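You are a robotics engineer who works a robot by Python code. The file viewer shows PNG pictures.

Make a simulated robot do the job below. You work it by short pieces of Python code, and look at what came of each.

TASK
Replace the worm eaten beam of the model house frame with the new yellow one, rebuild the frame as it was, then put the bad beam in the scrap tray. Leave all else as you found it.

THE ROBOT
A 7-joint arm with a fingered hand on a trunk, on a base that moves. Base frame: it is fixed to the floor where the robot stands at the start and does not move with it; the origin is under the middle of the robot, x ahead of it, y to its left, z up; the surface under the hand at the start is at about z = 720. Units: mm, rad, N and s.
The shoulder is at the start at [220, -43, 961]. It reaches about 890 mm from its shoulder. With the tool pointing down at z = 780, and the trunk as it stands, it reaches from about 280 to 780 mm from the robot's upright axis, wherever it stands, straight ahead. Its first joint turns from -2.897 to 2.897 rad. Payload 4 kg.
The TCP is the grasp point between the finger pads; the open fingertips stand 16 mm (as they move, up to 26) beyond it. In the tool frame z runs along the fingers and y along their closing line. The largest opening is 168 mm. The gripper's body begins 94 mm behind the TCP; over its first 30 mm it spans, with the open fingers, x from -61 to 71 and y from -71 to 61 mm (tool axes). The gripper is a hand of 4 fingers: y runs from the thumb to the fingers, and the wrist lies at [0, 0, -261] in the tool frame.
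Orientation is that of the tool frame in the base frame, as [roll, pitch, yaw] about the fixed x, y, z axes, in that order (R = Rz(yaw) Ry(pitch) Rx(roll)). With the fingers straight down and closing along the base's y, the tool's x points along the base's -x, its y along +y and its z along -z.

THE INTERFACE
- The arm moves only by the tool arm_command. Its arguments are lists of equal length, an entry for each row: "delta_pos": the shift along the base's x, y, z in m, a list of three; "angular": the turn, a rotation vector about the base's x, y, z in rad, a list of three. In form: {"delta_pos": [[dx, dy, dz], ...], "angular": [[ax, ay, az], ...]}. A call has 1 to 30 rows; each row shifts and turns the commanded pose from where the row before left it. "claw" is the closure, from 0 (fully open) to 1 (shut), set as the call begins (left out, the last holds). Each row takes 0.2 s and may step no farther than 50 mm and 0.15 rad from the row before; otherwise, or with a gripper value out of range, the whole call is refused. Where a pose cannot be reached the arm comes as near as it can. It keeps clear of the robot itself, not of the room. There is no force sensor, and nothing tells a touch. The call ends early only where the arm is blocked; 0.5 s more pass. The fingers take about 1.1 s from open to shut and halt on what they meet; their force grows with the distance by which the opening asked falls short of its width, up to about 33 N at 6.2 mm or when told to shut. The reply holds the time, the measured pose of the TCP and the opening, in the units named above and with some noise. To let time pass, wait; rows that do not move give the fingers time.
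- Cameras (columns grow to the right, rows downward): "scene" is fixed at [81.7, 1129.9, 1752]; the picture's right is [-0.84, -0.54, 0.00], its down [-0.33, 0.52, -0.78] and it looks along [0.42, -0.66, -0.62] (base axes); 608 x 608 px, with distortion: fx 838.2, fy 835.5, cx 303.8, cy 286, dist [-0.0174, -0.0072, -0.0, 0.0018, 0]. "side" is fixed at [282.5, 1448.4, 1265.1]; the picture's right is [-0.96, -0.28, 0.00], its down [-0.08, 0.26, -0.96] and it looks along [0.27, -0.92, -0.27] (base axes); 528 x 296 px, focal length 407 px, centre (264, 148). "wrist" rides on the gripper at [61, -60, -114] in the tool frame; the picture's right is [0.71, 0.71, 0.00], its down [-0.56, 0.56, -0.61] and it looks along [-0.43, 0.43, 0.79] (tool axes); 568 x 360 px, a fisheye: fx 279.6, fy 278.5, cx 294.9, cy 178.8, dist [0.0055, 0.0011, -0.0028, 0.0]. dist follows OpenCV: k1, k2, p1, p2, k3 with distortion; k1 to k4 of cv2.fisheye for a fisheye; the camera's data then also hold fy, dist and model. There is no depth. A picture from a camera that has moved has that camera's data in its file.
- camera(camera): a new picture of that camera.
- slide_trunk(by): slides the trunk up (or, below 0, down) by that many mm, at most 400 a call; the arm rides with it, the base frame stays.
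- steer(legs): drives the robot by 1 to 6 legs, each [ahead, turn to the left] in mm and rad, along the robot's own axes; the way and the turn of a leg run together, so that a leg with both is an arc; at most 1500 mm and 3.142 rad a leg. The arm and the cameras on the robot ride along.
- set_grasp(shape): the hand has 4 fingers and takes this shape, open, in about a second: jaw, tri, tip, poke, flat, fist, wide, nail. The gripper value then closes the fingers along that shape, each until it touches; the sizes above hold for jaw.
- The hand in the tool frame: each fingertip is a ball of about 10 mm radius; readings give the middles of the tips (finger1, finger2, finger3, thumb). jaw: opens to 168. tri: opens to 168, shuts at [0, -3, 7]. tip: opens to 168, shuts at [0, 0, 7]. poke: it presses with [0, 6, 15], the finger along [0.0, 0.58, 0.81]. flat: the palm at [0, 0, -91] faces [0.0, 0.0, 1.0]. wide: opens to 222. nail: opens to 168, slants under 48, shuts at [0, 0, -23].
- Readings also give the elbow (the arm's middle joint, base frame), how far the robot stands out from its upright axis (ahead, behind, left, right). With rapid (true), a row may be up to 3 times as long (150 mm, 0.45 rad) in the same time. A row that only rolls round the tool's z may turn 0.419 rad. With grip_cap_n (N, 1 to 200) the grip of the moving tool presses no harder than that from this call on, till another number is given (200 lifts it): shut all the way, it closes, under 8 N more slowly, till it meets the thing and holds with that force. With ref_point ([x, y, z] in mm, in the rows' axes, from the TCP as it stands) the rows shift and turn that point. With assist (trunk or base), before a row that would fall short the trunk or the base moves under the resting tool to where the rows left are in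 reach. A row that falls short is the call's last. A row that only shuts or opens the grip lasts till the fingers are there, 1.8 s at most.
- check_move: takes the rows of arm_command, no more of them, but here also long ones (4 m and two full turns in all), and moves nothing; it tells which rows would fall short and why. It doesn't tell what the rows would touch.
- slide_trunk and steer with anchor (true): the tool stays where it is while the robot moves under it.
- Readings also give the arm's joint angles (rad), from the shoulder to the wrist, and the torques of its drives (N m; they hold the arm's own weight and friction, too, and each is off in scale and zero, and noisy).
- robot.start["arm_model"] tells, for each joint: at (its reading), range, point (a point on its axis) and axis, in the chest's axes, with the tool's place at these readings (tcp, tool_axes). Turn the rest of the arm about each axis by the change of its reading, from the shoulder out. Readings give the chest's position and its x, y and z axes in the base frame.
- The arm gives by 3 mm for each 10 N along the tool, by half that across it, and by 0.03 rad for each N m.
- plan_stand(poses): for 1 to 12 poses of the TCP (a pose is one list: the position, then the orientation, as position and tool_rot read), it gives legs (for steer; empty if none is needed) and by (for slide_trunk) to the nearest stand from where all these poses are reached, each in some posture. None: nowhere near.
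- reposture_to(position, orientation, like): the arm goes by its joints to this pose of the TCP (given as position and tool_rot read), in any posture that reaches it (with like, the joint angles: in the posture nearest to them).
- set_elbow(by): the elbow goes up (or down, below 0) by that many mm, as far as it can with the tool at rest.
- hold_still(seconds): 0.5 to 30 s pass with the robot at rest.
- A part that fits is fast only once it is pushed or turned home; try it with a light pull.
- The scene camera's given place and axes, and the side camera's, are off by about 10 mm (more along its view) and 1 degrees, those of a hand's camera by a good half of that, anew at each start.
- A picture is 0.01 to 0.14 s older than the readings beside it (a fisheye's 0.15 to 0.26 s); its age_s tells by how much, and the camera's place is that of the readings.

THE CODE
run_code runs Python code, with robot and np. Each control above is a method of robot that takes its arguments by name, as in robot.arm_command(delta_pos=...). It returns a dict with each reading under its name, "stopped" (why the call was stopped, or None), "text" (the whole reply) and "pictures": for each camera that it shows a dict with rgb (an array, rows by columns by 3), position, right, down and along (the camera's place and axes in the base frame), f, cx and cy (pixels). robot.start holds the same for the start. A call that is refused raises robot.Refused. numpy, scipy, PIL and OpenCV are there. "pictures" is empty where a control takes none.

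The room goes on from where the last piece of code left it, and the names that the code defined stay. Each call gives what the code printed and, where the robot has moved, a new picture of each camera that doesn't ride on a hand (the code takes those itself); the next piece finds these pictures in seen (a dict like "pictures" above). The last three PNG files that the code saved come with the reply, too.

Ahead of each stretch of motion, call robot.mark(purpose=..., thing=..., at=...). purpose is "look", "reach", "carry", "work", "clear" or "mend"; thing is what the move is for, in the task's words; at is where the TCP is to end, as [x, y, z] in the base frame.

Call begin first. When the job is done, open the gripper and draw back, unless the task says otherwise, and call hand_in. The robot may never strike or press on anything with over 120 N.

Request:
begin()

```text
The code runs in /workdir/runs/start0.
time: 0.0
position: [457.1, -22.6, 1168.3]
tool_rot: [-3.141, -0.002, 3.141]
opening: 168.1
shape: jaw
fingertips: [[93.2, -0.1, 7.1], [0.2, 92.7, 6.8], [-93.6, 0.2, 6.9], [0.2, -93.3, 7.7]]
joint angles: [0.264, -0.349, -0.225, 1.478, 0.0, 1.888, -1.484]
joint torques: [-0.07, -0.05, -4.58, -5.99, -0.02, 0.02, 0.01]
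elbow: [195.4, -44.1, 1302.2]
trunk travel left (down, up): [-525.0, 65.0]
robot x, y, heading: [2.5, -1.3, -0.003]
stands out: [561.0, 255.0, 267.0, 267.0]
chest position: [-0.1, 0.2, 1040.6]
chest axes: [[1.0, 0.0, 0.0], [0.0, 1.0, 0.0], [0.0, 0.0, 1.0]]
at 0 s; pictures: scene, side
```

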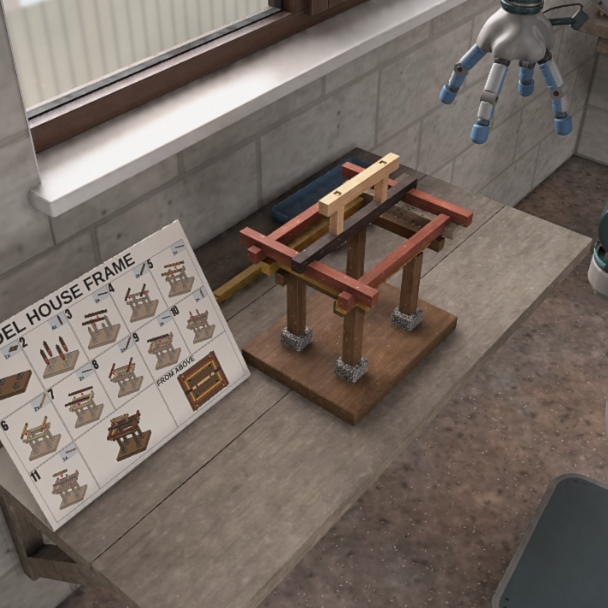

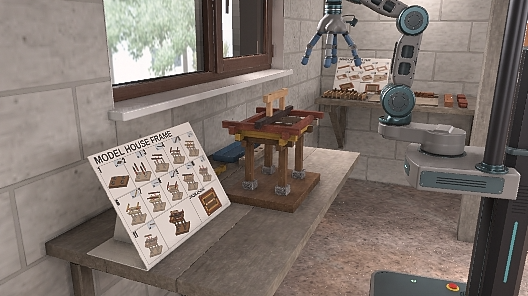

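```python
import cv2, os
from PIL import Image
print(robot.start.keys())
print(robot.start['arm_model'])
P={}
for c in ['scene','side','wrist']:
    r=robot.camera(camera=c)
    P[c]=r['pictures'][c]
    print(c,{k:v for k,v in P[c].items() if k!='rgb'})
def save(name,img,scale=1,crop=None):
    if crop is not None:
        x0,y0,x1,y1=crop
        img=img[y0:y1,x0:x1]
    if scale!=1:
        img=cv2.resize(img,None,fx=scale,fy=scale,interpolation=cv2.INTER_CUBIC)
    Image.fromarray(img).save(name)
save('a.png',P['scene']['rgb'],4,(200,130,490,430))
save('b.png',P['scene']['rgb'],4,(0,210,270,540))
save('c.png',P['wrist']['rgb'],2)
```

```text
dict_keys(['stopped', 'text', 'time', 'position', 'tool_rot', 'opening', 'shape', 'fingertips', 'joint angles', 'joint torques', 'elbow', 'trunk travel left (down, up)', 'robot x, y, heading', 'stands out', 'chest position', 'chest axes', 'pictures', 'arm_model'])
{'at': [0.2632, -0.34976, -0.22602, 1.47847, -0.00017, 1.88897, -1.48423], 'range': [[-2.86234, 2.86234], [-2.35619, 2.35619], [-1.46608, 2.05949], [0.03491, 2.56563], [-1.46608, 1.46608], [-2.00713, 2.00713], [-3.00197, 3.00197]], 'point': [[60.0, 0.0, -159.7], [220.3, -43.2, -79.7], [220.3, -43.2, 0.1], [196.6, -45.3, 263.7], [385.6, -28.9, 364.1], [456.4, -22.8, 387.5], [456.4, -22.8, 317.5]], 'axis': [[0.0, 0.0, -1.0], [0.0, 0.0, -1.0], [-0.0864, 0.9963, 0.0], [-0.0864, 0.9963, 0.0], [0.3117, 0.0271, -0.9498], [-0.0866, 0.9962, 0.0], [0.0, 0.0, -1.0]], 'slides': [False, False, False, False, False, False, False], 'tcp': [456.4, -22.8, 126.7], 'tool_axes': [[-1.0, -0.0001, 0.0], [-0.0001, 1.0, 0.0], [0.0, 0.0, -1.0]]}
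scene {'position': array([  81.7, 1129.9, 1752. ]), 'right': array([-0.8443, -0.5358,  0.    ]), 'down': array([-0.3325,  0.524 , -0.7841]), 'along': array([ 0.4201, -0.6621, -0.6206]), 'f': 838.2, 'cx': 303.8, 'cy': 286.0, 'fy': 835.5, 'dist': array([-0.0174, -0.0072, -0.    ,  0.0018,  0.    ]), 'model': 'radial', 'age_s': 0.121}
side {'position': array([ 282.5, 1448.4, 1265.1]), 'right': array([-0.9589, -0.2838,  0.    ]), 'down': array([-0.0778,  0.2629, -0.9617]), 'along': array([ 0.2729, -0.9221, -0.2742]), 'f': 406.6, 'cx': 264.0, 'cy': 148.0, 'age_s': 0.115}
wrist {'position': array([ 395.8,  -83.6, 1282.1]), 'right': array([-0.7071,  0.7072,  0.002 ]), 'down': array([0.559 , 0.5571, 0.6142]), 'along': array([ 0.4331,  0.4354, -0.7892]), 'f': 279.6, 'cx': 294.9, 'cy': 178.8, 'fy': 278.5, 'dist': array([ 0.0055,  0.0011, -0.0028,  0.    ]), 'model': 'fisheye', 'age_s': 0.203}
at 0 s; pictures: a.png, b.png, c.png
```

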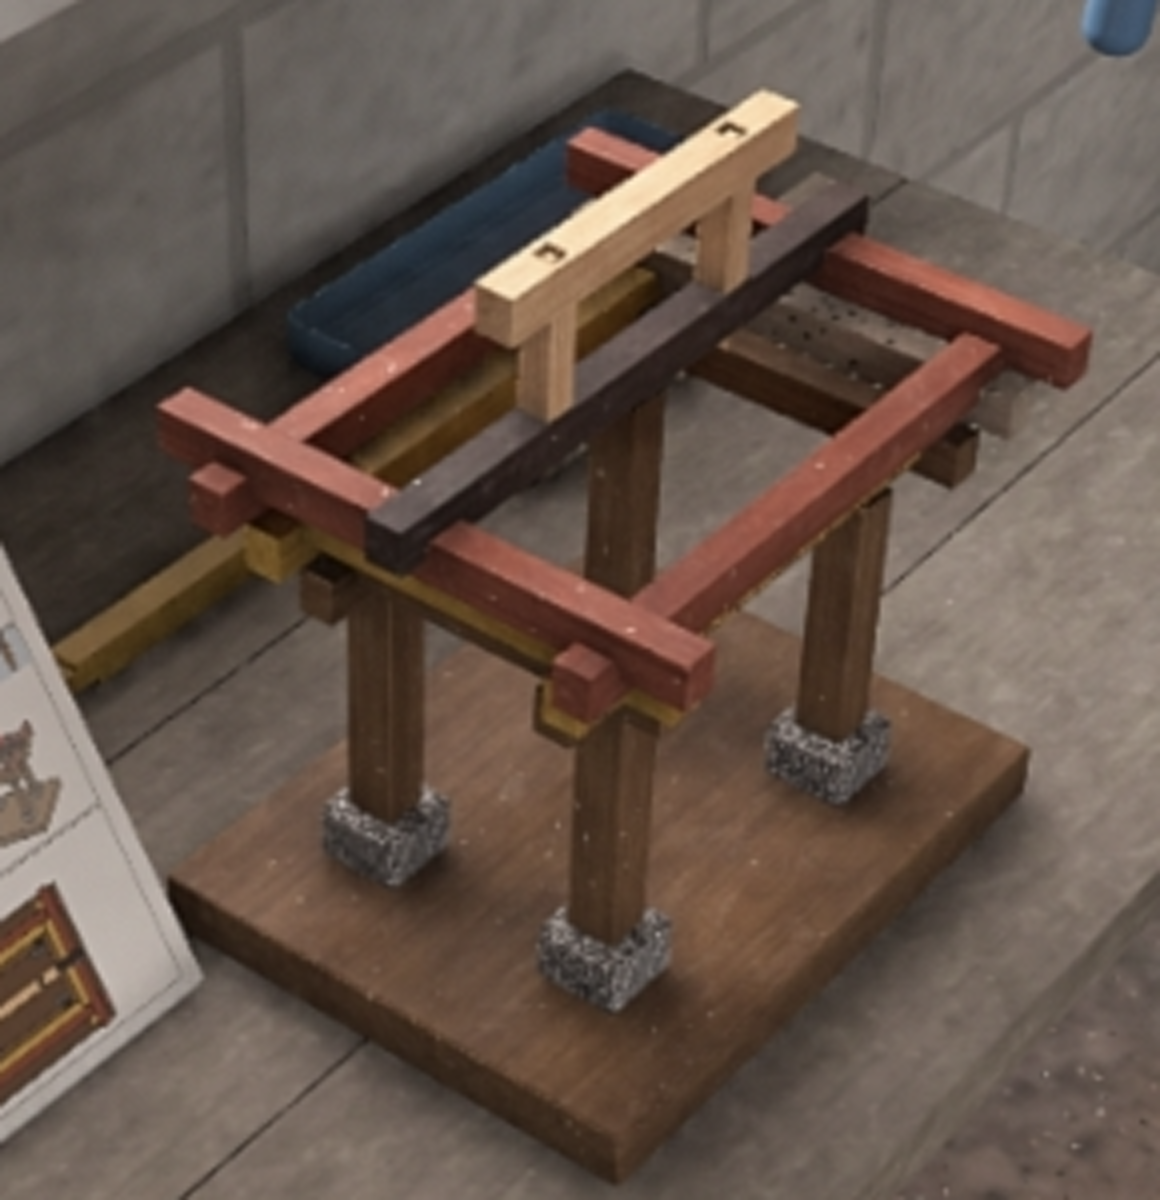

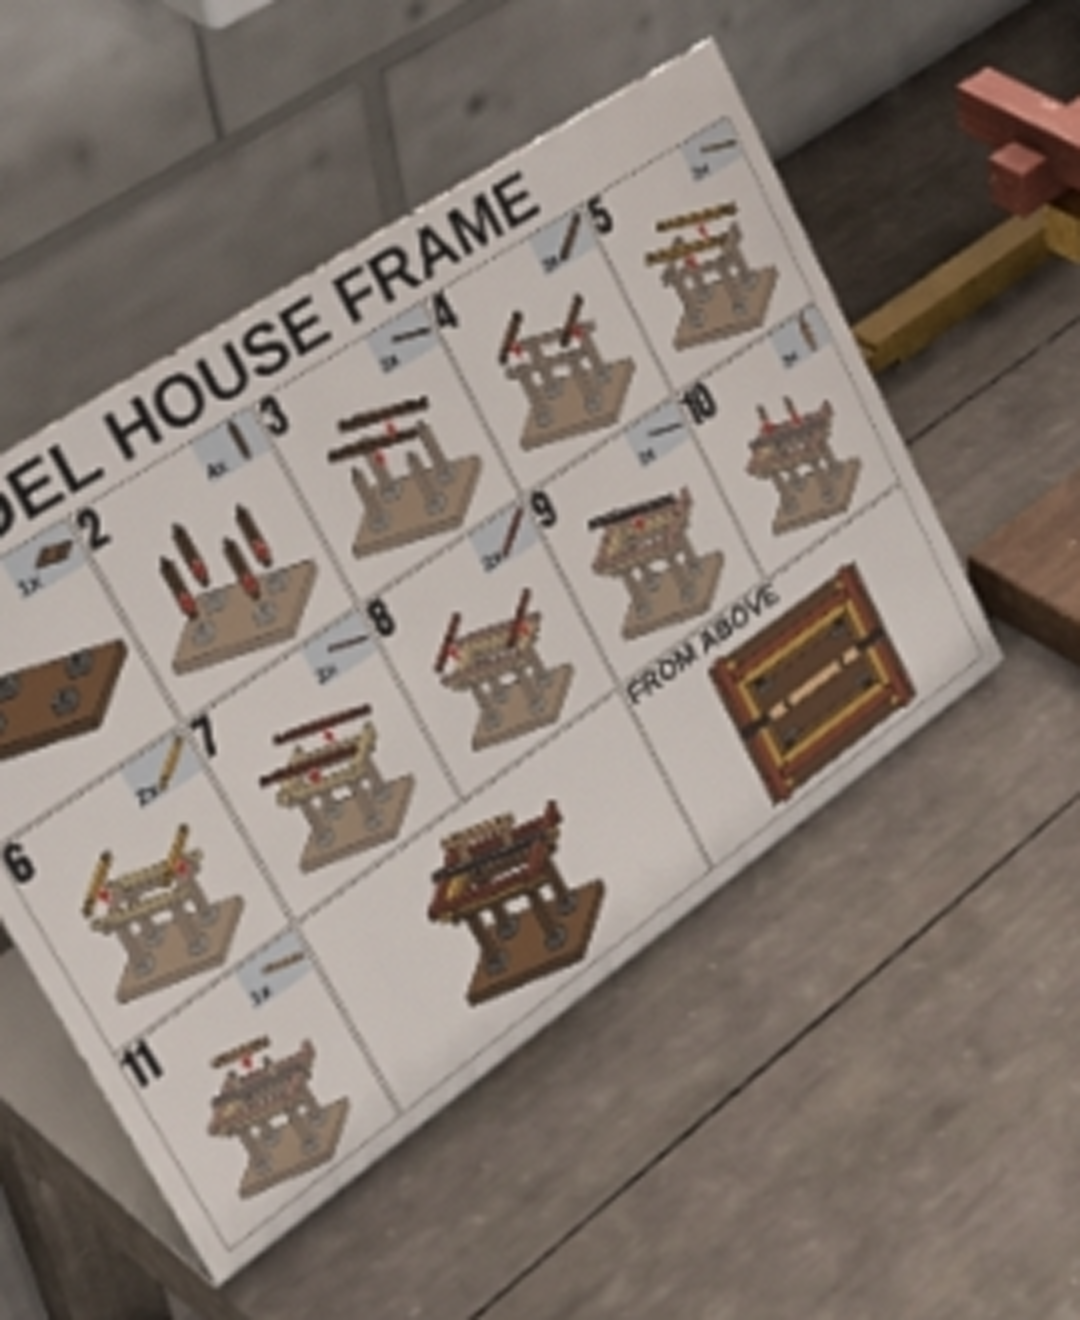

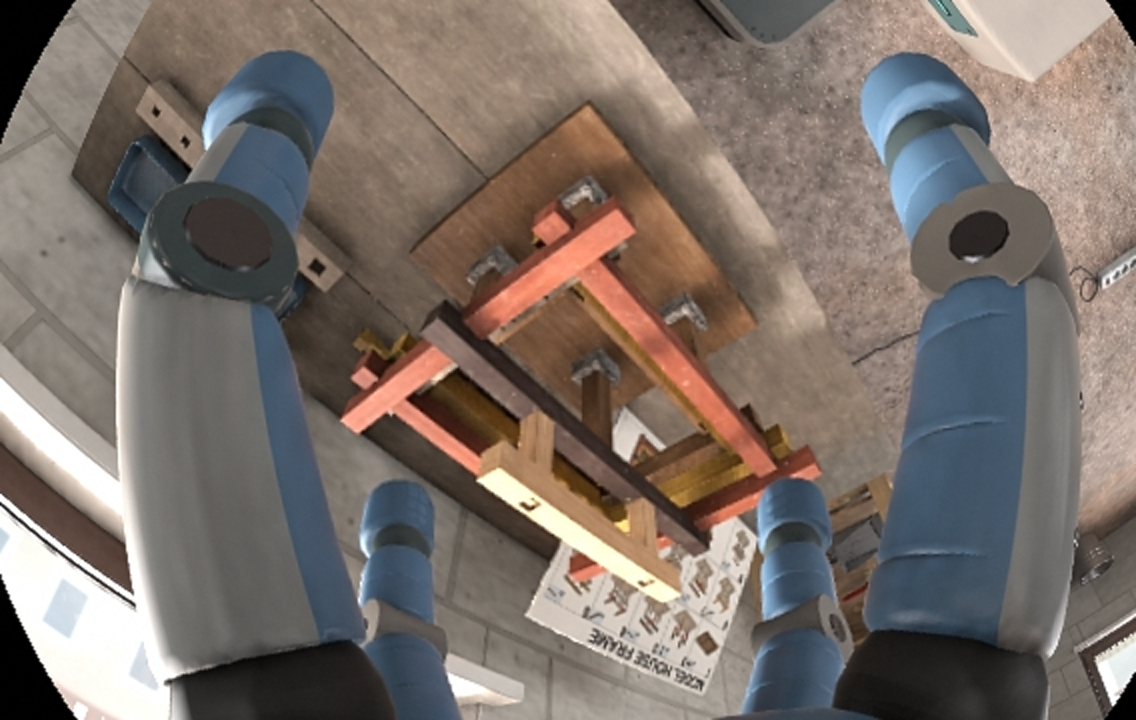

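```python
def avgpic(c,n=8):
    acc=None; poss=[]
    for i in range(n):
        r=robot.camera(camera=c); p=r['pictures'][c]
        acc=p['rgb'].astype(np.float32) if acc is None else acc+p['rgb']
        poss.append([p['position'],p['right'],p['down'],p['along']])
    p=dict(p); p['rgb']=np.clip(acc/n+0.5,0,255).astype(np.uint8)
    m=np.mean(poss,axis=0)
    p['position'],p['right'],p['down'],p['along']=m
    p['reading']={k:v for k,v in r.items() if k not in('pictures','text')}
    return p
S0=avgpic('scene',12); D0=avgpic('side',12); W0=avgpic('wrist',12)
print(W0['reading'])
def gam(img,g=0.7):
    return (255*(img/255.)**g).astype(np.uint8)
save('a.png',gam(S0['rgb']),5,(200,135,490,345))
save('b.png',gam(D0['rgb']),8,(195,75,335,220))
save('c.png',gam(W0['rgb']),4,(40,20,430,330))
```

```text
{'stopped': None, 'taken': ''}
at 0 s; pictures: a.png, b.png, c.png
```

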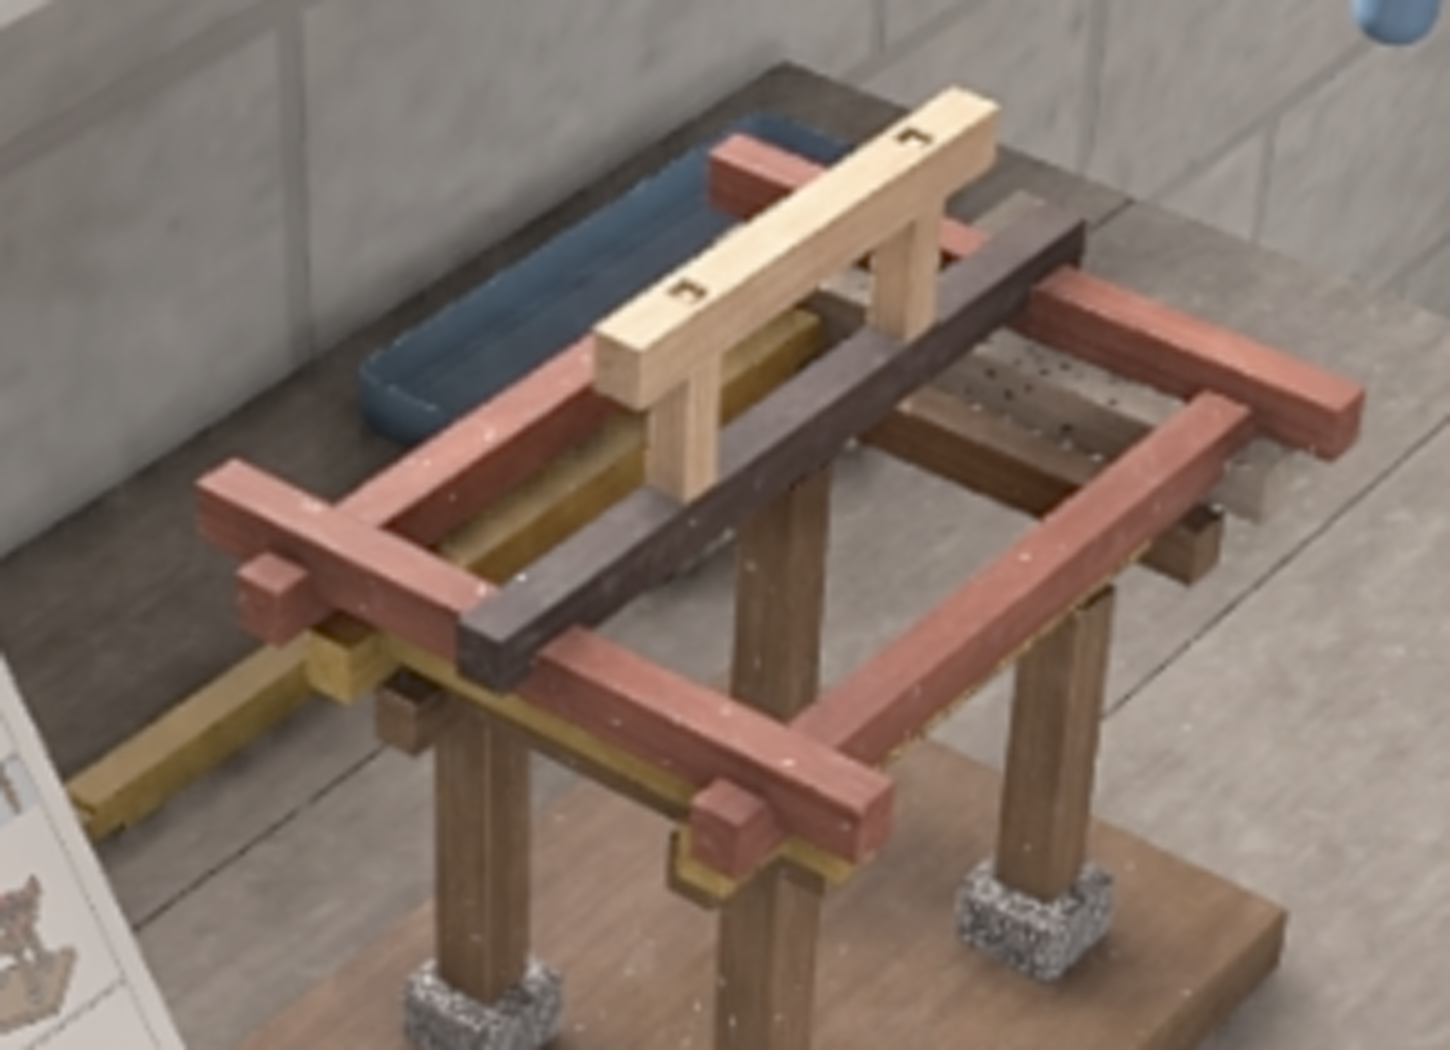

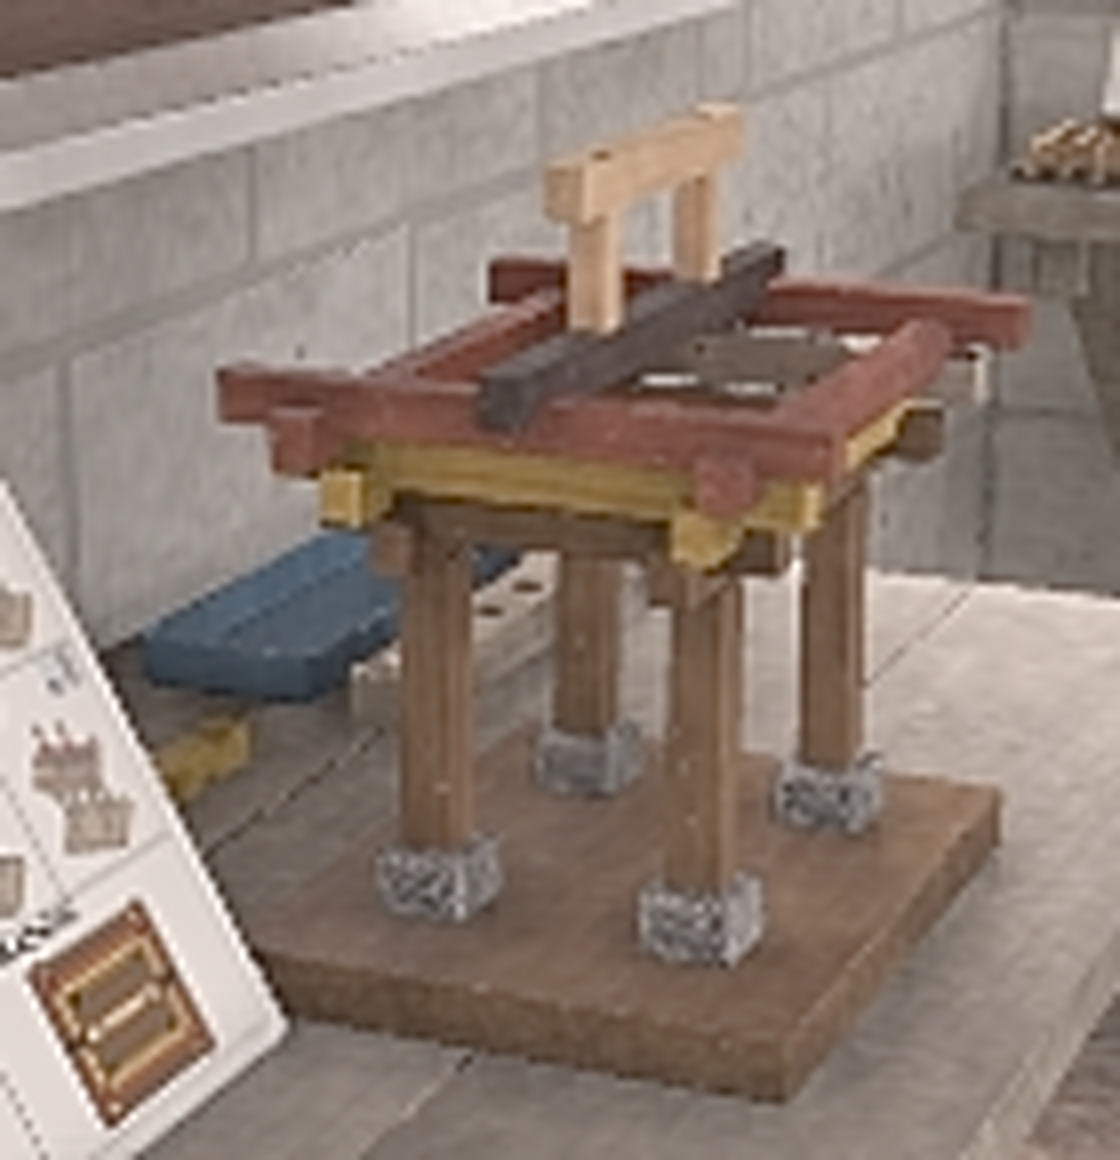

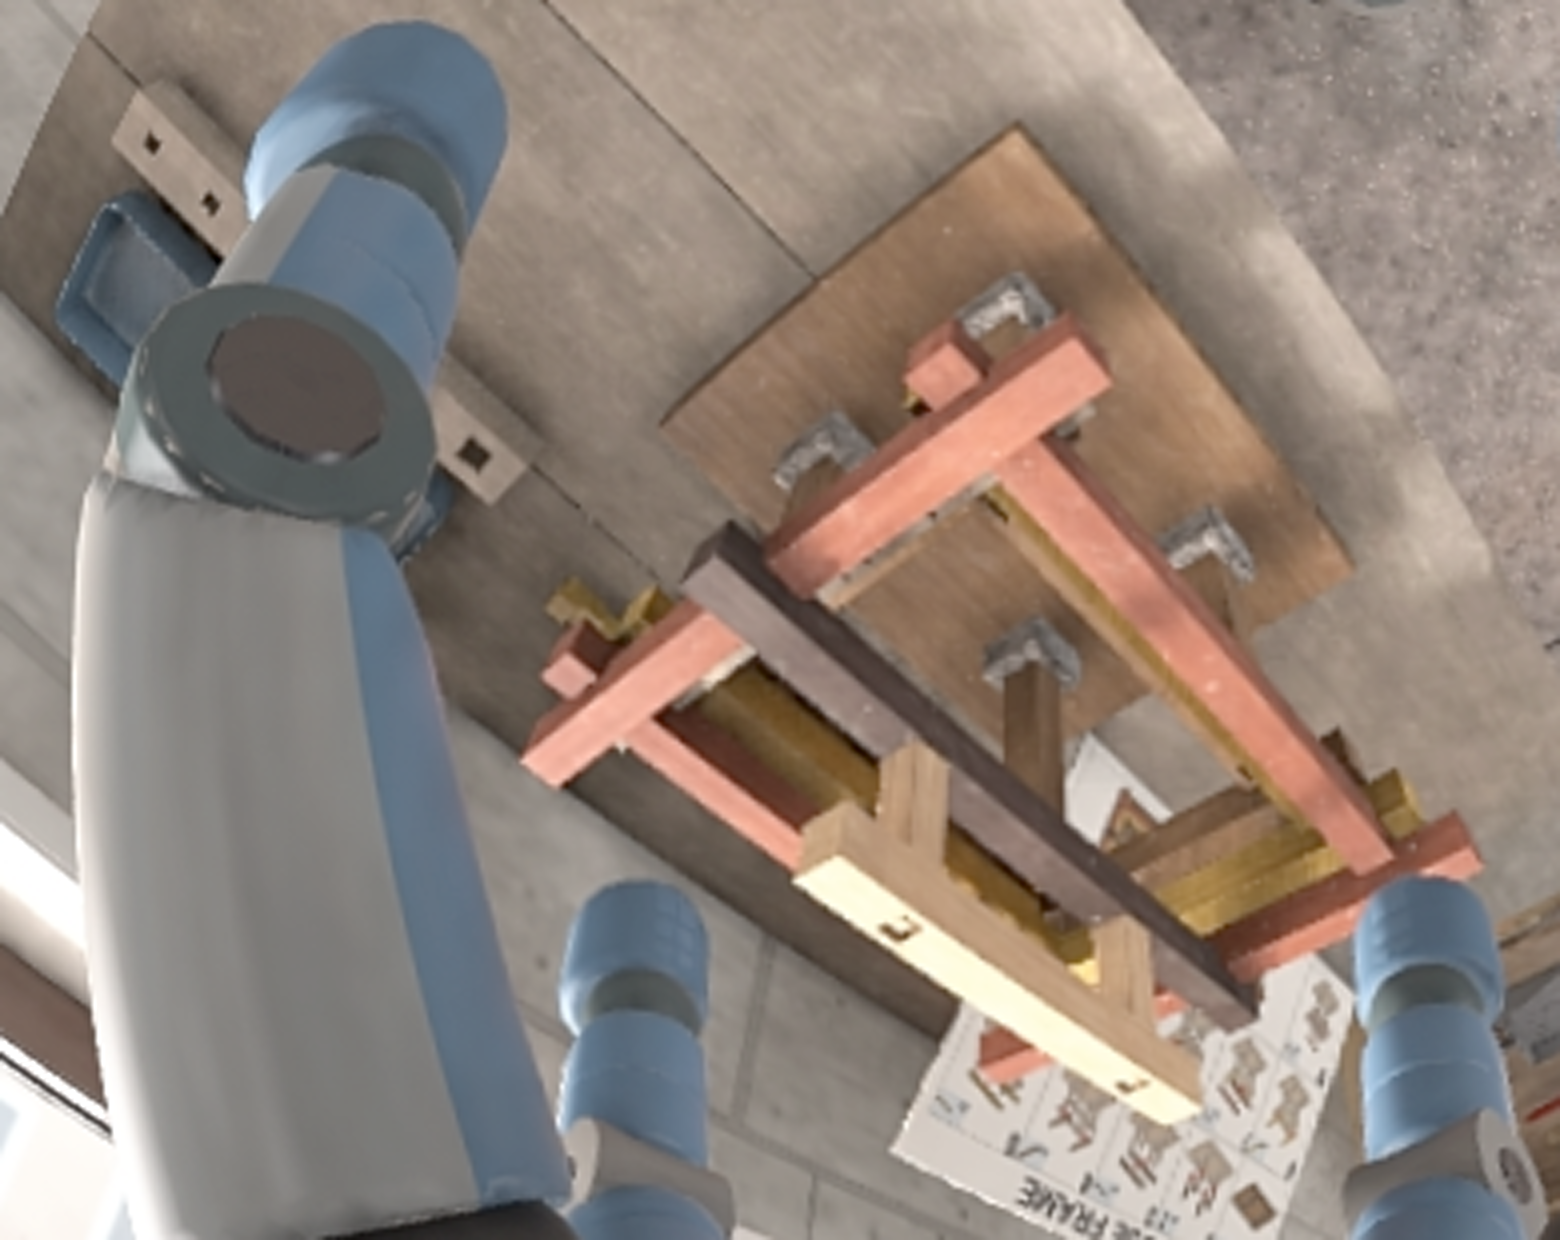

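```python
from scipy.spatial.transform import Rotation as Rot
from scipy.optimize import least_squares
def camR(p):
    R=np.array([p['right'],p['down'],p['along']],float)
    U,_,Vt=np.linalg.svd(R); return U@Vt   # rows: cam axes
def proj(p,X):
    X=np.atleast_2d(np.array(X,float))
    Y=(X-p['position'])@camR(p).T
    fx=p['f']; fy=p.get('fy',fx)
    m=p.get('model')
    if m=='fisheye':
        r=np.hypot(Y[:,0],Y[:,1]); th=np.arctan2(r,Y[:,2]); k=p['dist']
        td=th*(1+k[0]*th**2+k[1]*th**4+k[2]*th**6+k[3]*th**8)
        x=td*Y[:,0]/np.maximum(r,1e-9); y=td*Y[:,1]/np.maximum(r,1e-9)
    else:
        x=Y[:,0]/Y[:,2]; y=Y[:,1]/Y[:,2]
        if m=='radial':
            k1,k2,p1,p2,k3=p['dist']; r2=x*x+y*y; g=1+k1*r2+k2*r2**2+k3*r2**3
            x,y=x*g+2*p1*x*y+p2*(r2+2*x*x), y*g+p1*(r2+2*y*y)+2*p2*x*y
    return np.c_[fx*x+p['cx'],fy*y+p['cy']]
def ray(p,uv):
    uv=np.atleast_2d(np.array(uv,float))
    fx=p['f']; fy=p.get('fy',fx); m=p.get('model')
    x=(uv[:,0]-p['cx'])/fx; y=(uv[:,1]-p['cy'])/fy
    if m=='fisheye':
        td=np.hypot(x,y); th=td.copy(); k=p['dist']
        for i in range(20): th=td/(1+k[0]*th**2+k[1]*th**4+k[2]*th**6+k[3]*th**8)
        d=np.c_[np.sin(th)*x/np.maximum(td,1e-9),np.sin(th)*y/np.maximum(td,1e-9),np.cos(th)]
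    else:
        if m=='radial':
            k1,k2,p1,p2,k3=p['dist']; x0,y0=x.copy(),y.copy()
            for i in range(20):
                r2=x*x+y*y; g=1+k1*r2+k2*r2**2+k3*r2**3
                x=(x0-2*p1*x*y-p2*(r2+2*x*x))/g; y=(y0-p1*(r2+2*y*y)-2*p2*x*y)/g
        d=np.c_[x,y,np.ones_like(x)]; d/=np.linalg.norm(d,axis=1)[:,None]
    return d@camR(p)
def onz(p,uv,z):
    d=ray(p,uv); t=(z-p['position'][2])/d[:,2]
    return p['position']+d*t[:,None]
def tri(obs):
    A=np.zeros((3,3)); b=np.zeros(3)
    for p,uv in obs:
        d=ray(p,uv)[0]; M=np.eye(3)-np.outer(d,d); A+=M; b+=M@p['position']
    X=np.linalg.solve(A,b)
    return X,[np.round(proj(p,X)[0]-np.array(uv),1) for p,uv in obs]
def unz(uv,s,x0,y0): return ((uv[0]+0.5)/s-0.5+x0,(uv[1]+0.5)/s-0.5+y0)
s=lambda u,v:unz((u,v),5,200,135)
d_=lambda u,v:unz((u,v),8,195,75)
w=lambda u,v:unz((u,v),4,40,20)
np.set_printoptions(precision=1,suppress=True,linewidth=160)
pts={
'ridge -y -x top':[(S0,s(998,105)),(W0,w(840,853)),(D0,d_(745,106))],
'ridge -y +x top':[(S0,s(955,86)),(W0,w(793,880))],
'ridge +y -x top':[(S0,s(640,351)),(W0,w(1200,1108)),(D0,d_(583,168))],
'ridge +y +x top':[(S0,s(594,329)),(W0,w(1168,1124)),(D0,d_(546,166))],
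'hole -y':[(S0,s(913,138)),(W0,w(899,928))],
'hole +y':[(S0,s(686,292)),(W0,w(1131,1086))],
'dark -y -x top':[(S0,s(1086,221)),(W0,w(718,553))],
'dark -y +x top':[(S0,s(1046,204)),(W0,w(683,585))],
'dark +y -x top':[(S0,s(501,641)),(W0,w(1258,1017))],
'redX-y -x,-y top':[(S0,s(1364,389)),(W0,w(1076,335))],
'redX-y -x,+y top':[(S0,s(1334,414)),(W0,w(1110,380))],
'redX-y +x,-y top':[(S0,s(739,134)),(W0,w(523,762))],
'redX-y +x,+y top':[(S0,s(710,153)),(W0,w(557,788))],
'redX+y -x,+y top':[(S0,s(859,813)),(W0,w(1483,866))],
'redX+y -x,-y top':[(S0,s(893,784)),(W0,w(1466,842))],
'base -x -y top':[(S0,s(1287,912)),(W0,w(1019,124)),(D0,d_(1001,790))],
'base -x +y top':[(S0,unz((620,1142),4,200,130)),(W0,w(1356,570)),(D0,d_(785,1055))],
}
for k,o in pts.items(): print(k,*tri(o))
print('table',onz(S0,[s(785,62),(591,237),(505,206),(91,563),(258,606),(0,452)],720))
print('tray',onz(S0,[s(362,375),s(440,415),s(755,118)],745))
print('new',onz(S0,[s(70,790),s(300,640)],740))
print('holder',onz(W0,[w(152,143),w(210,202),w(474,453)],745))
print('card',onz(S0,[(250,375),(55,530)],720))
```

```text
ridge -y -x top [ 599.5   45.7 1077.2] [array([-6.4,  0.1]), array([-2.1, -0.6]), array([ 3. , -0.3])]
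ridge -y +x top [ 607.9   41.5 1082.8] [array([-1. , -1.6]), array([ 1.6, -2.1])]
ridge +y -x top [ 620.3  234.3 1078.1] [array([-6.8,  0.2]), array([-1.5, -1.5]), array([ 3.2, -0.9])]
ridge +y +x top [ 636.   233.8 1079. ] [array([-6.4,  0.8]), array([-1.6, -1.5]), array([ 3. , -1.2])]
hole -y [ 604.1   77.2 1081.9] [array([-1. , -1.5]), array([ 1.4, -2. ])]
hole +y [ 617.5  196.4 1083. ] [array([-1.2, -1.8]), array([ 1.2, -1.8])]
dark -y -x top [ 584.6  -19.8 1007.8] [array([-1.1, -1.2]), array([ 1.4, -1.9])]
dark -y +x top [ 600.8  -21.2 1009. ] [array([-1.2, -1.4]), array([ 1.6, -2. ])]
dark +y -x top [ 620.6  294.3 1011.1] [array([-1. , -1.1]), array([ 0.7, -1. ])]
redX-y -x,-y top [466.7  10.5 995.7] [array([-0.8, -0.4]), array([ 0.7, -1. ])]
redX-y -x,+y top [469.7  27.6 994.4] [array([-0.8, -0.4]), array([ 0.7, -1. ])]
redX-y +x,-y top [ 720.6  -19.3 1001. ] [array([-0.8, -1.5]), array([ 1.3, -1.6])]
redX-y +x,+y top [ 722.8   -2.5 1000.9] [array([-0.9, -1.6]), array([ 1.3, -1.6])]
redX+y -x,+y top [499.2 295.1 998.2] [array([-1.2, -0.9]), array([ 0.8, -1. ])]
redX+y -x,-y top [497.7 276.8 996.8] [array([-1. , -0.7]), array([ 0.6, -0.8])]
base -x -y top [479.3  -7.7 750.7] [array([-4.3, -0.2]), array([-2.9,  2.1]), array([3.7, 0.2])]
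base -x +y top [515.3 310.8 751.6] [array([-5.5,  1.9]), array([-2. ,  0.1]), array([ 3.6, -1.1])]
table [[ 970.9 -518.9  720. ]
 [ 351.5 -444.4  720. ]
 [ 553.4 -460.9  720. ]
 [ 696.2  719.2  720. ]
 [ 461.1  647.1  720. ]
 [ 960.1  648.8  720. ]]
tray [[ 967.1 -135.4  745. ]
 [ 920.9 -127.3  745. ]
 [ 934.3 -423.3  745. ]]
new [[902.6 160.8 740. ]
 [883.   33.6 740. ]]
holder [[ 787.  -390.2  745. ]
 [ 793.6 -335.   745. ]
 [ 819.8 -110.5  745. ]]
card [[725.  291.9 720. ]
 [778.8 707.1 720. ]]
at 0 s; pictures: none, as the robot has not moved
```

```python
save('a.png',gam(D0['rgb']),4,(280,0,528,296))
save('b.png',gam(W0['rgb']),3)
save('c.png',gam(S0['rgb']),2)
ps=[robot.camera(camera='wrist')['pictures']['wrist'] for i in range(6)]
with np.printoptions(precision=4):
    for p in ps: print(p['position'],p['along'])
def Rtool(yaw): return Rot.from_euler('xyz',[np.pi,0,yaw])
for yw in [np.pi-0.115+np.pi/4,np.pi-0.115-np.pi/4]:
    poses=[[890,95,740,np.pi,0,yw],[610,137,1100,np.pi,0,yw],[625,275,1000,np.pi,0,yw],[520,150,990,np.pi,0,yw],[600,-250,740,np.pi,0,yw],[940,-270,760,np.pi,0,yw]]
    print(robot.plan_stand(poses=poses)['text'])
    print(robot.plan_stand(poses=poses[:-1])['text'])
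```

```text
[ 395.8  -83.6 1282.1] [ 0.4331  0.4354 -0.7892]
[ 395.8  -83.6 1282.1] [ 0.4331  0.4354 -0.7892]
[ 395.8  -83.6 1282.1] [ 0.4331  0.4354 -0.7892]
[ 395.8  -83.6 1282.1] [ 0.4331  0.4354 -0.7892]
[ 395.8  -83.6 1282.1] [ 0.4331  0.4354 -0.7892]
[ 395.8  -83.6 1282.1] [ 0.4331  0.4354 -0.7892]
legs: [[300.0, 0.0]]
by: 0.0
legs: [[225.0, 0.0]]
by: 0.0
legs: [[300.0, 0.0]]
by: 0.0
legs: [[225.0, 0.0]]
by: 0.0
at 0 s; pictures: scene, side, a.png, b.png, c.png
```

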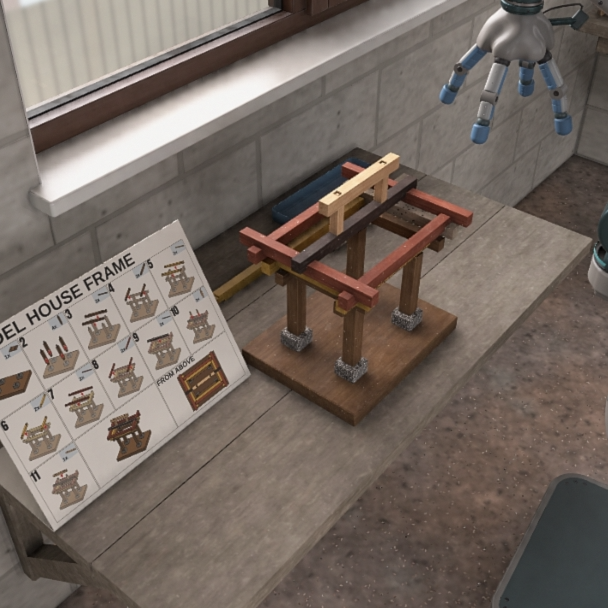

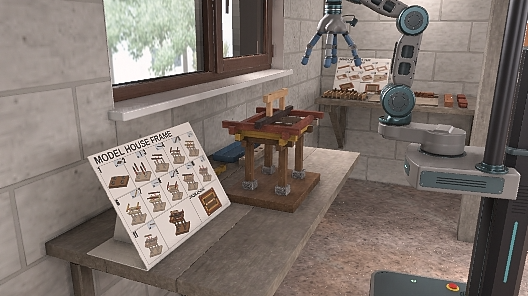

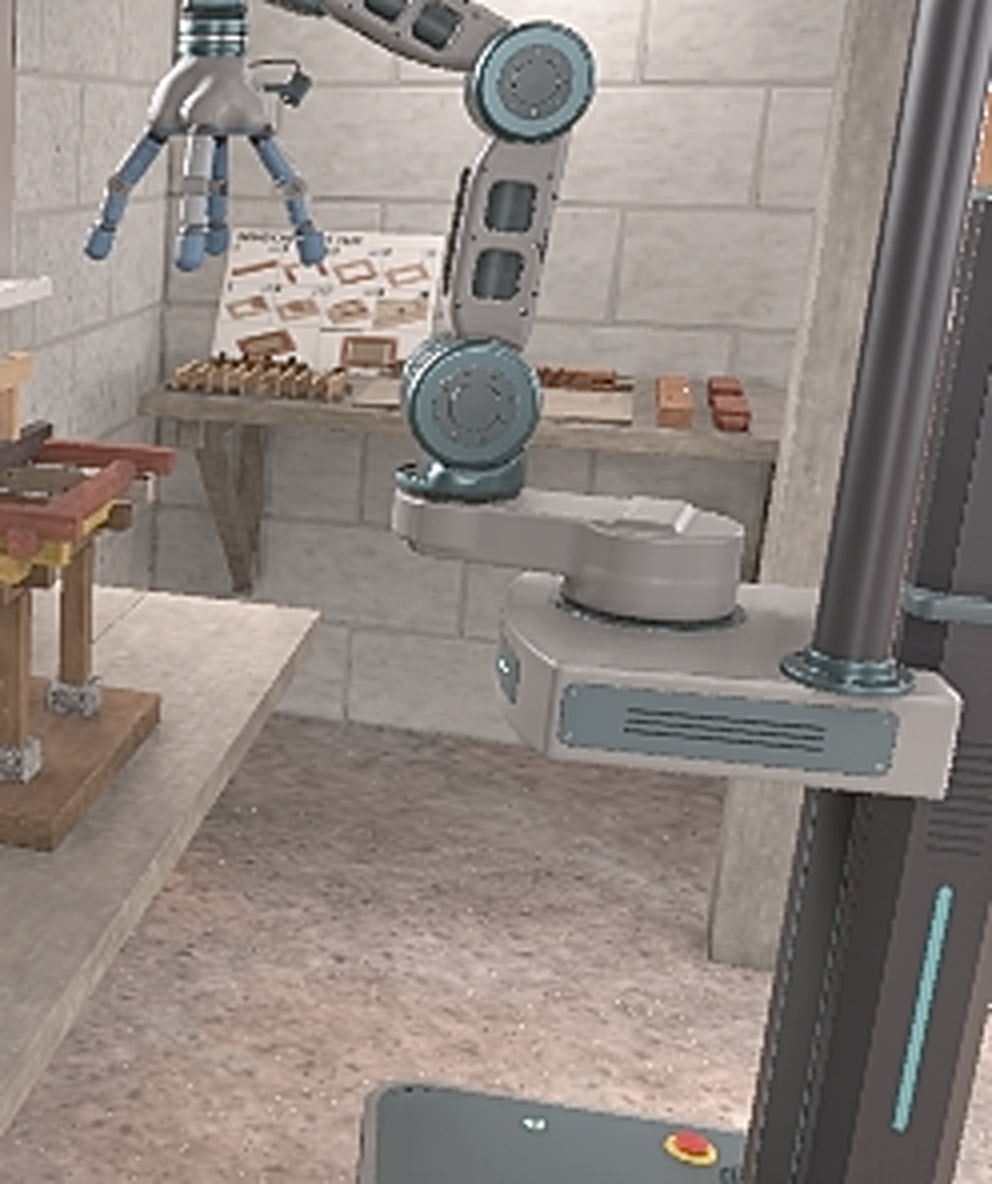

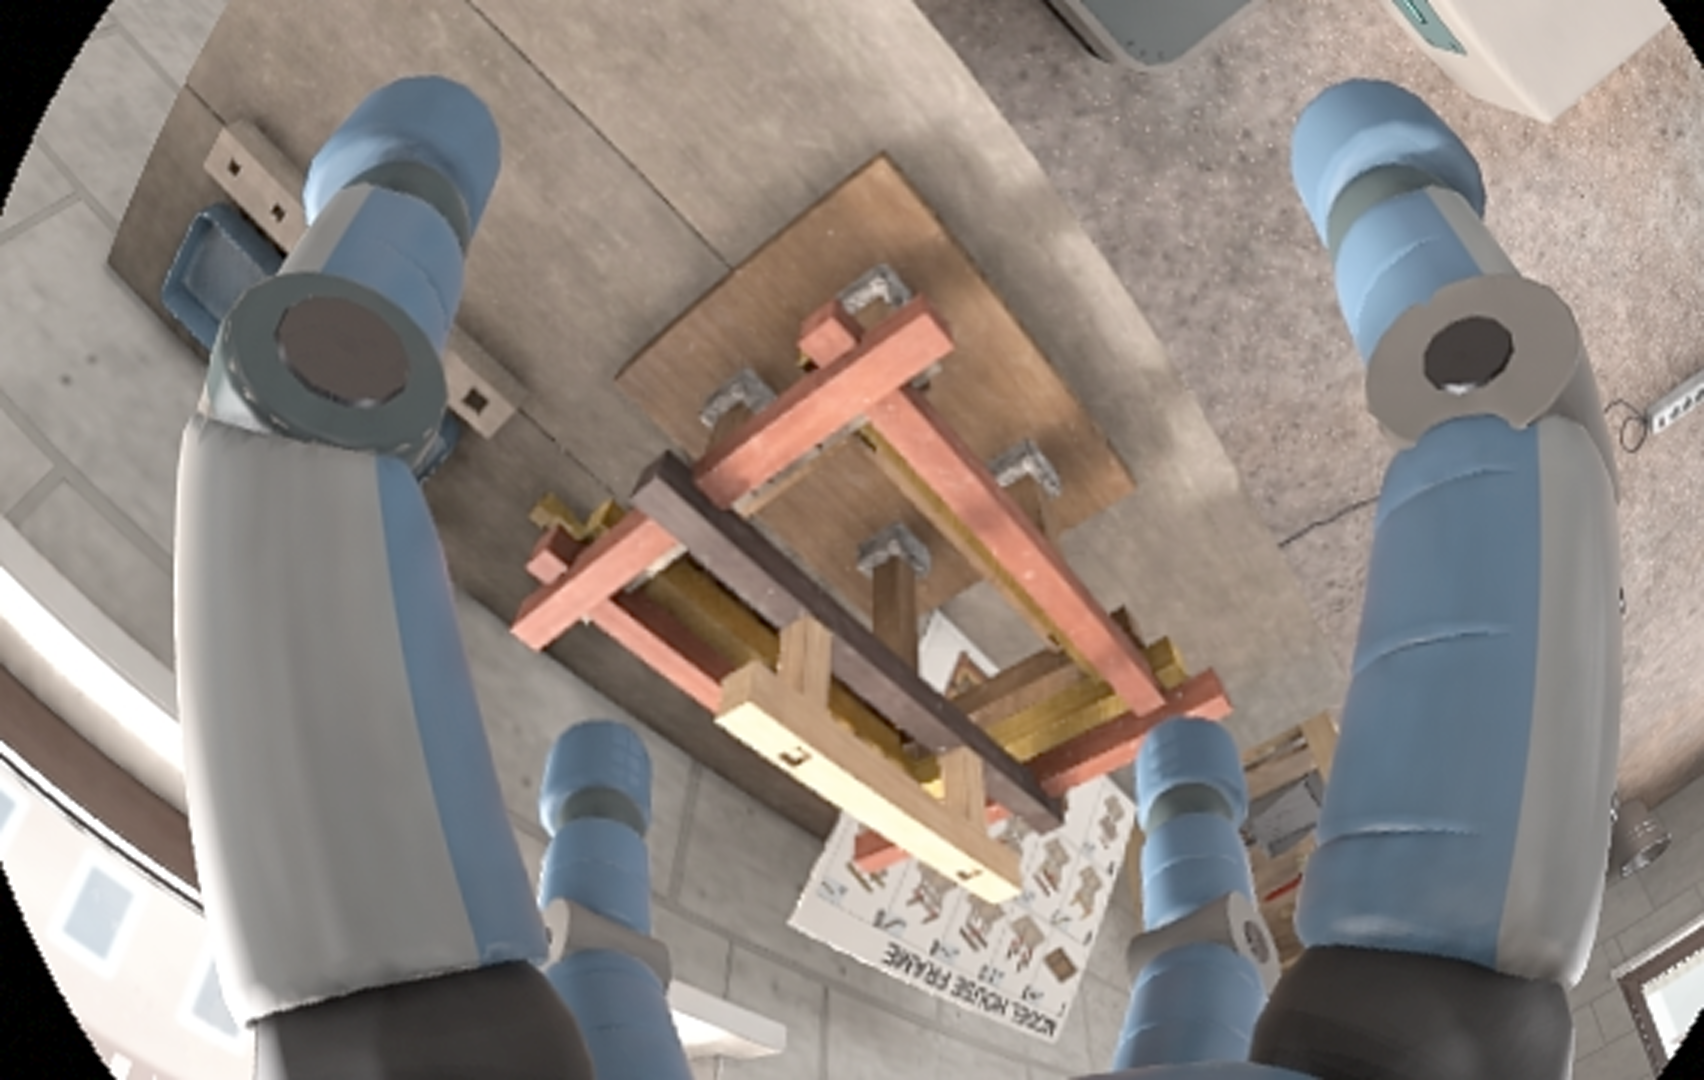

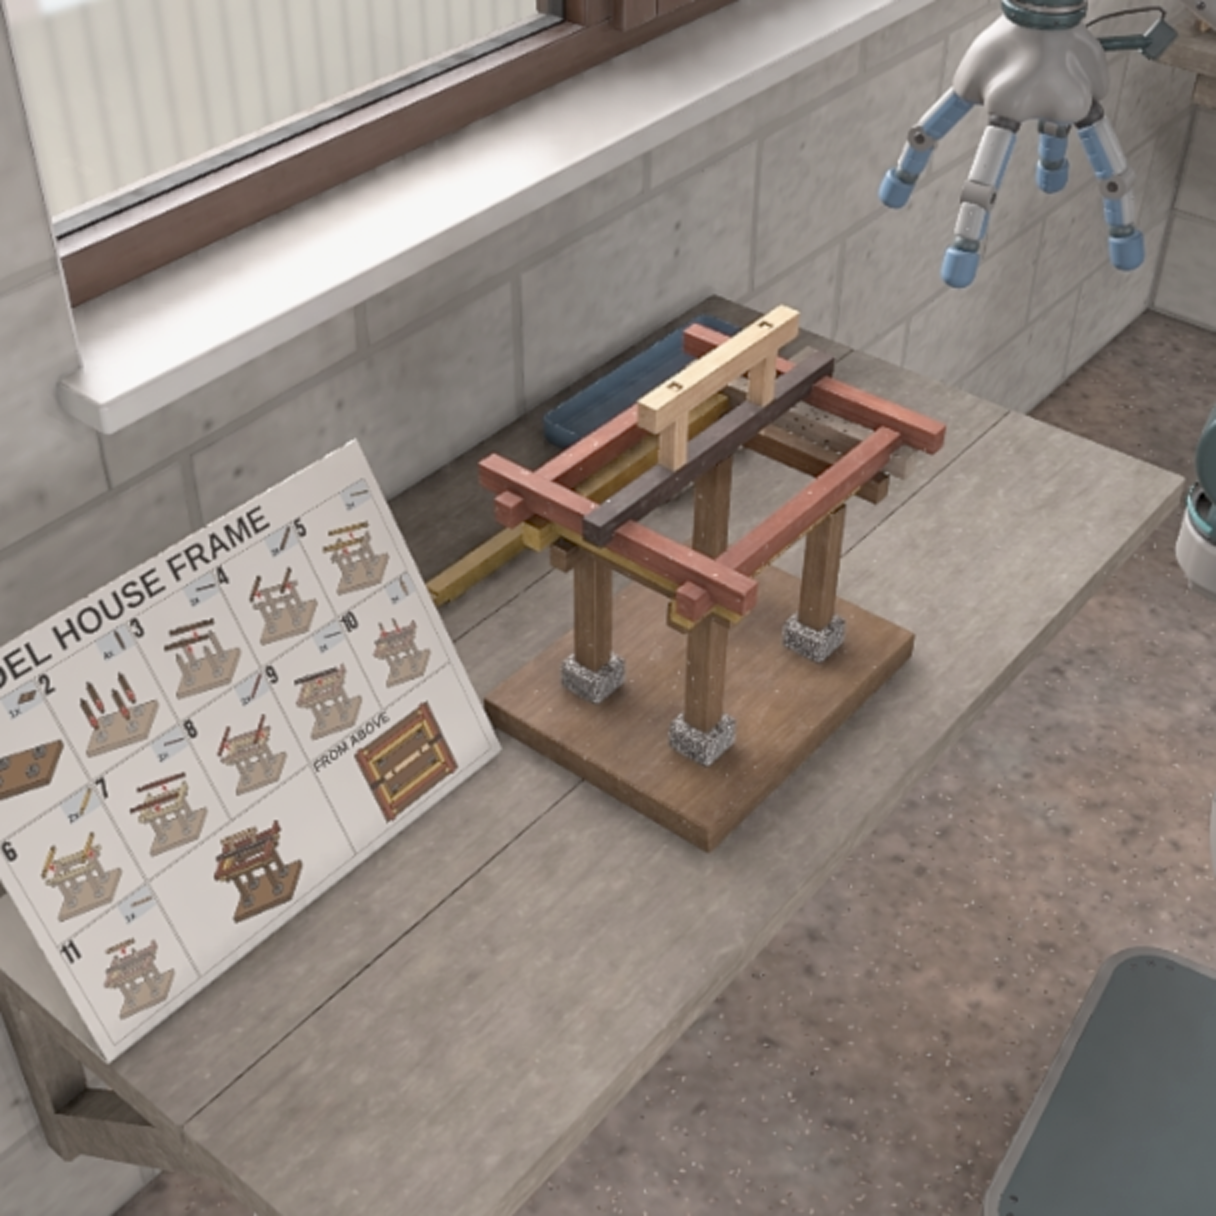

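```python
save('a.png',gam(D0['rgb']),4,(30,60,370,296))
save('b.png',gam(S0['rgb']),6,(425,0,608,160))
save('c.png',gam(D0['rgb']),10,(295,0,380,80))
def ony(p,uv,y):
    d=ray(p,uv); t=(y-p['position'][1])/d[:,1]
    return p['position']+d*t[:,None]
e=lambda u,v:unz((u,v),4,280,0)
for y in (100,130,160):
    print(y,ony(D0,[e(555,662),e(548,752),e(958,700),e(948,797)],y))
print(ony(D0,[e(498,625),e(500,715),e(392,500),e(400,545),e(402,400),e(540,400),e(470,338),e(532,20),e(532,140)],-20))
```

```text
100 [[ 157.5  100.   848.6]
 [ 155.3  100.   770.5]
 [-133.2  100.   845.3]
 [-138.4  100.   765.9]]
130 [[ 160.3  130.   857.9]
 [ 158.2  130.   781.5]
 [-123.9  130.   854.6]
 [-129.   130.   777. ]]
160 [[ 163.1  160.   867.1]
 [ 161.   160.   792.5]
 [-114.7  160.   864. ]
 [-119.6  160.   788.1]]
[[ 197.1  -20.   841.4]
 [ 187.8  -20.   757.3]
 [ 296.1  -20.   948.9]
 [ 286.2  -20.   908.4]
 [ 294.3  -20.  1038.3]
 [ 181.2  -20.  1043.5]
 [ 242.5  -20.  1094. ]
 [ 216.7  -20.  1350.3]
 [ 207.8  -20.  1257. ]]
at 0 s; pictures: a.png, b.png, c.png
```

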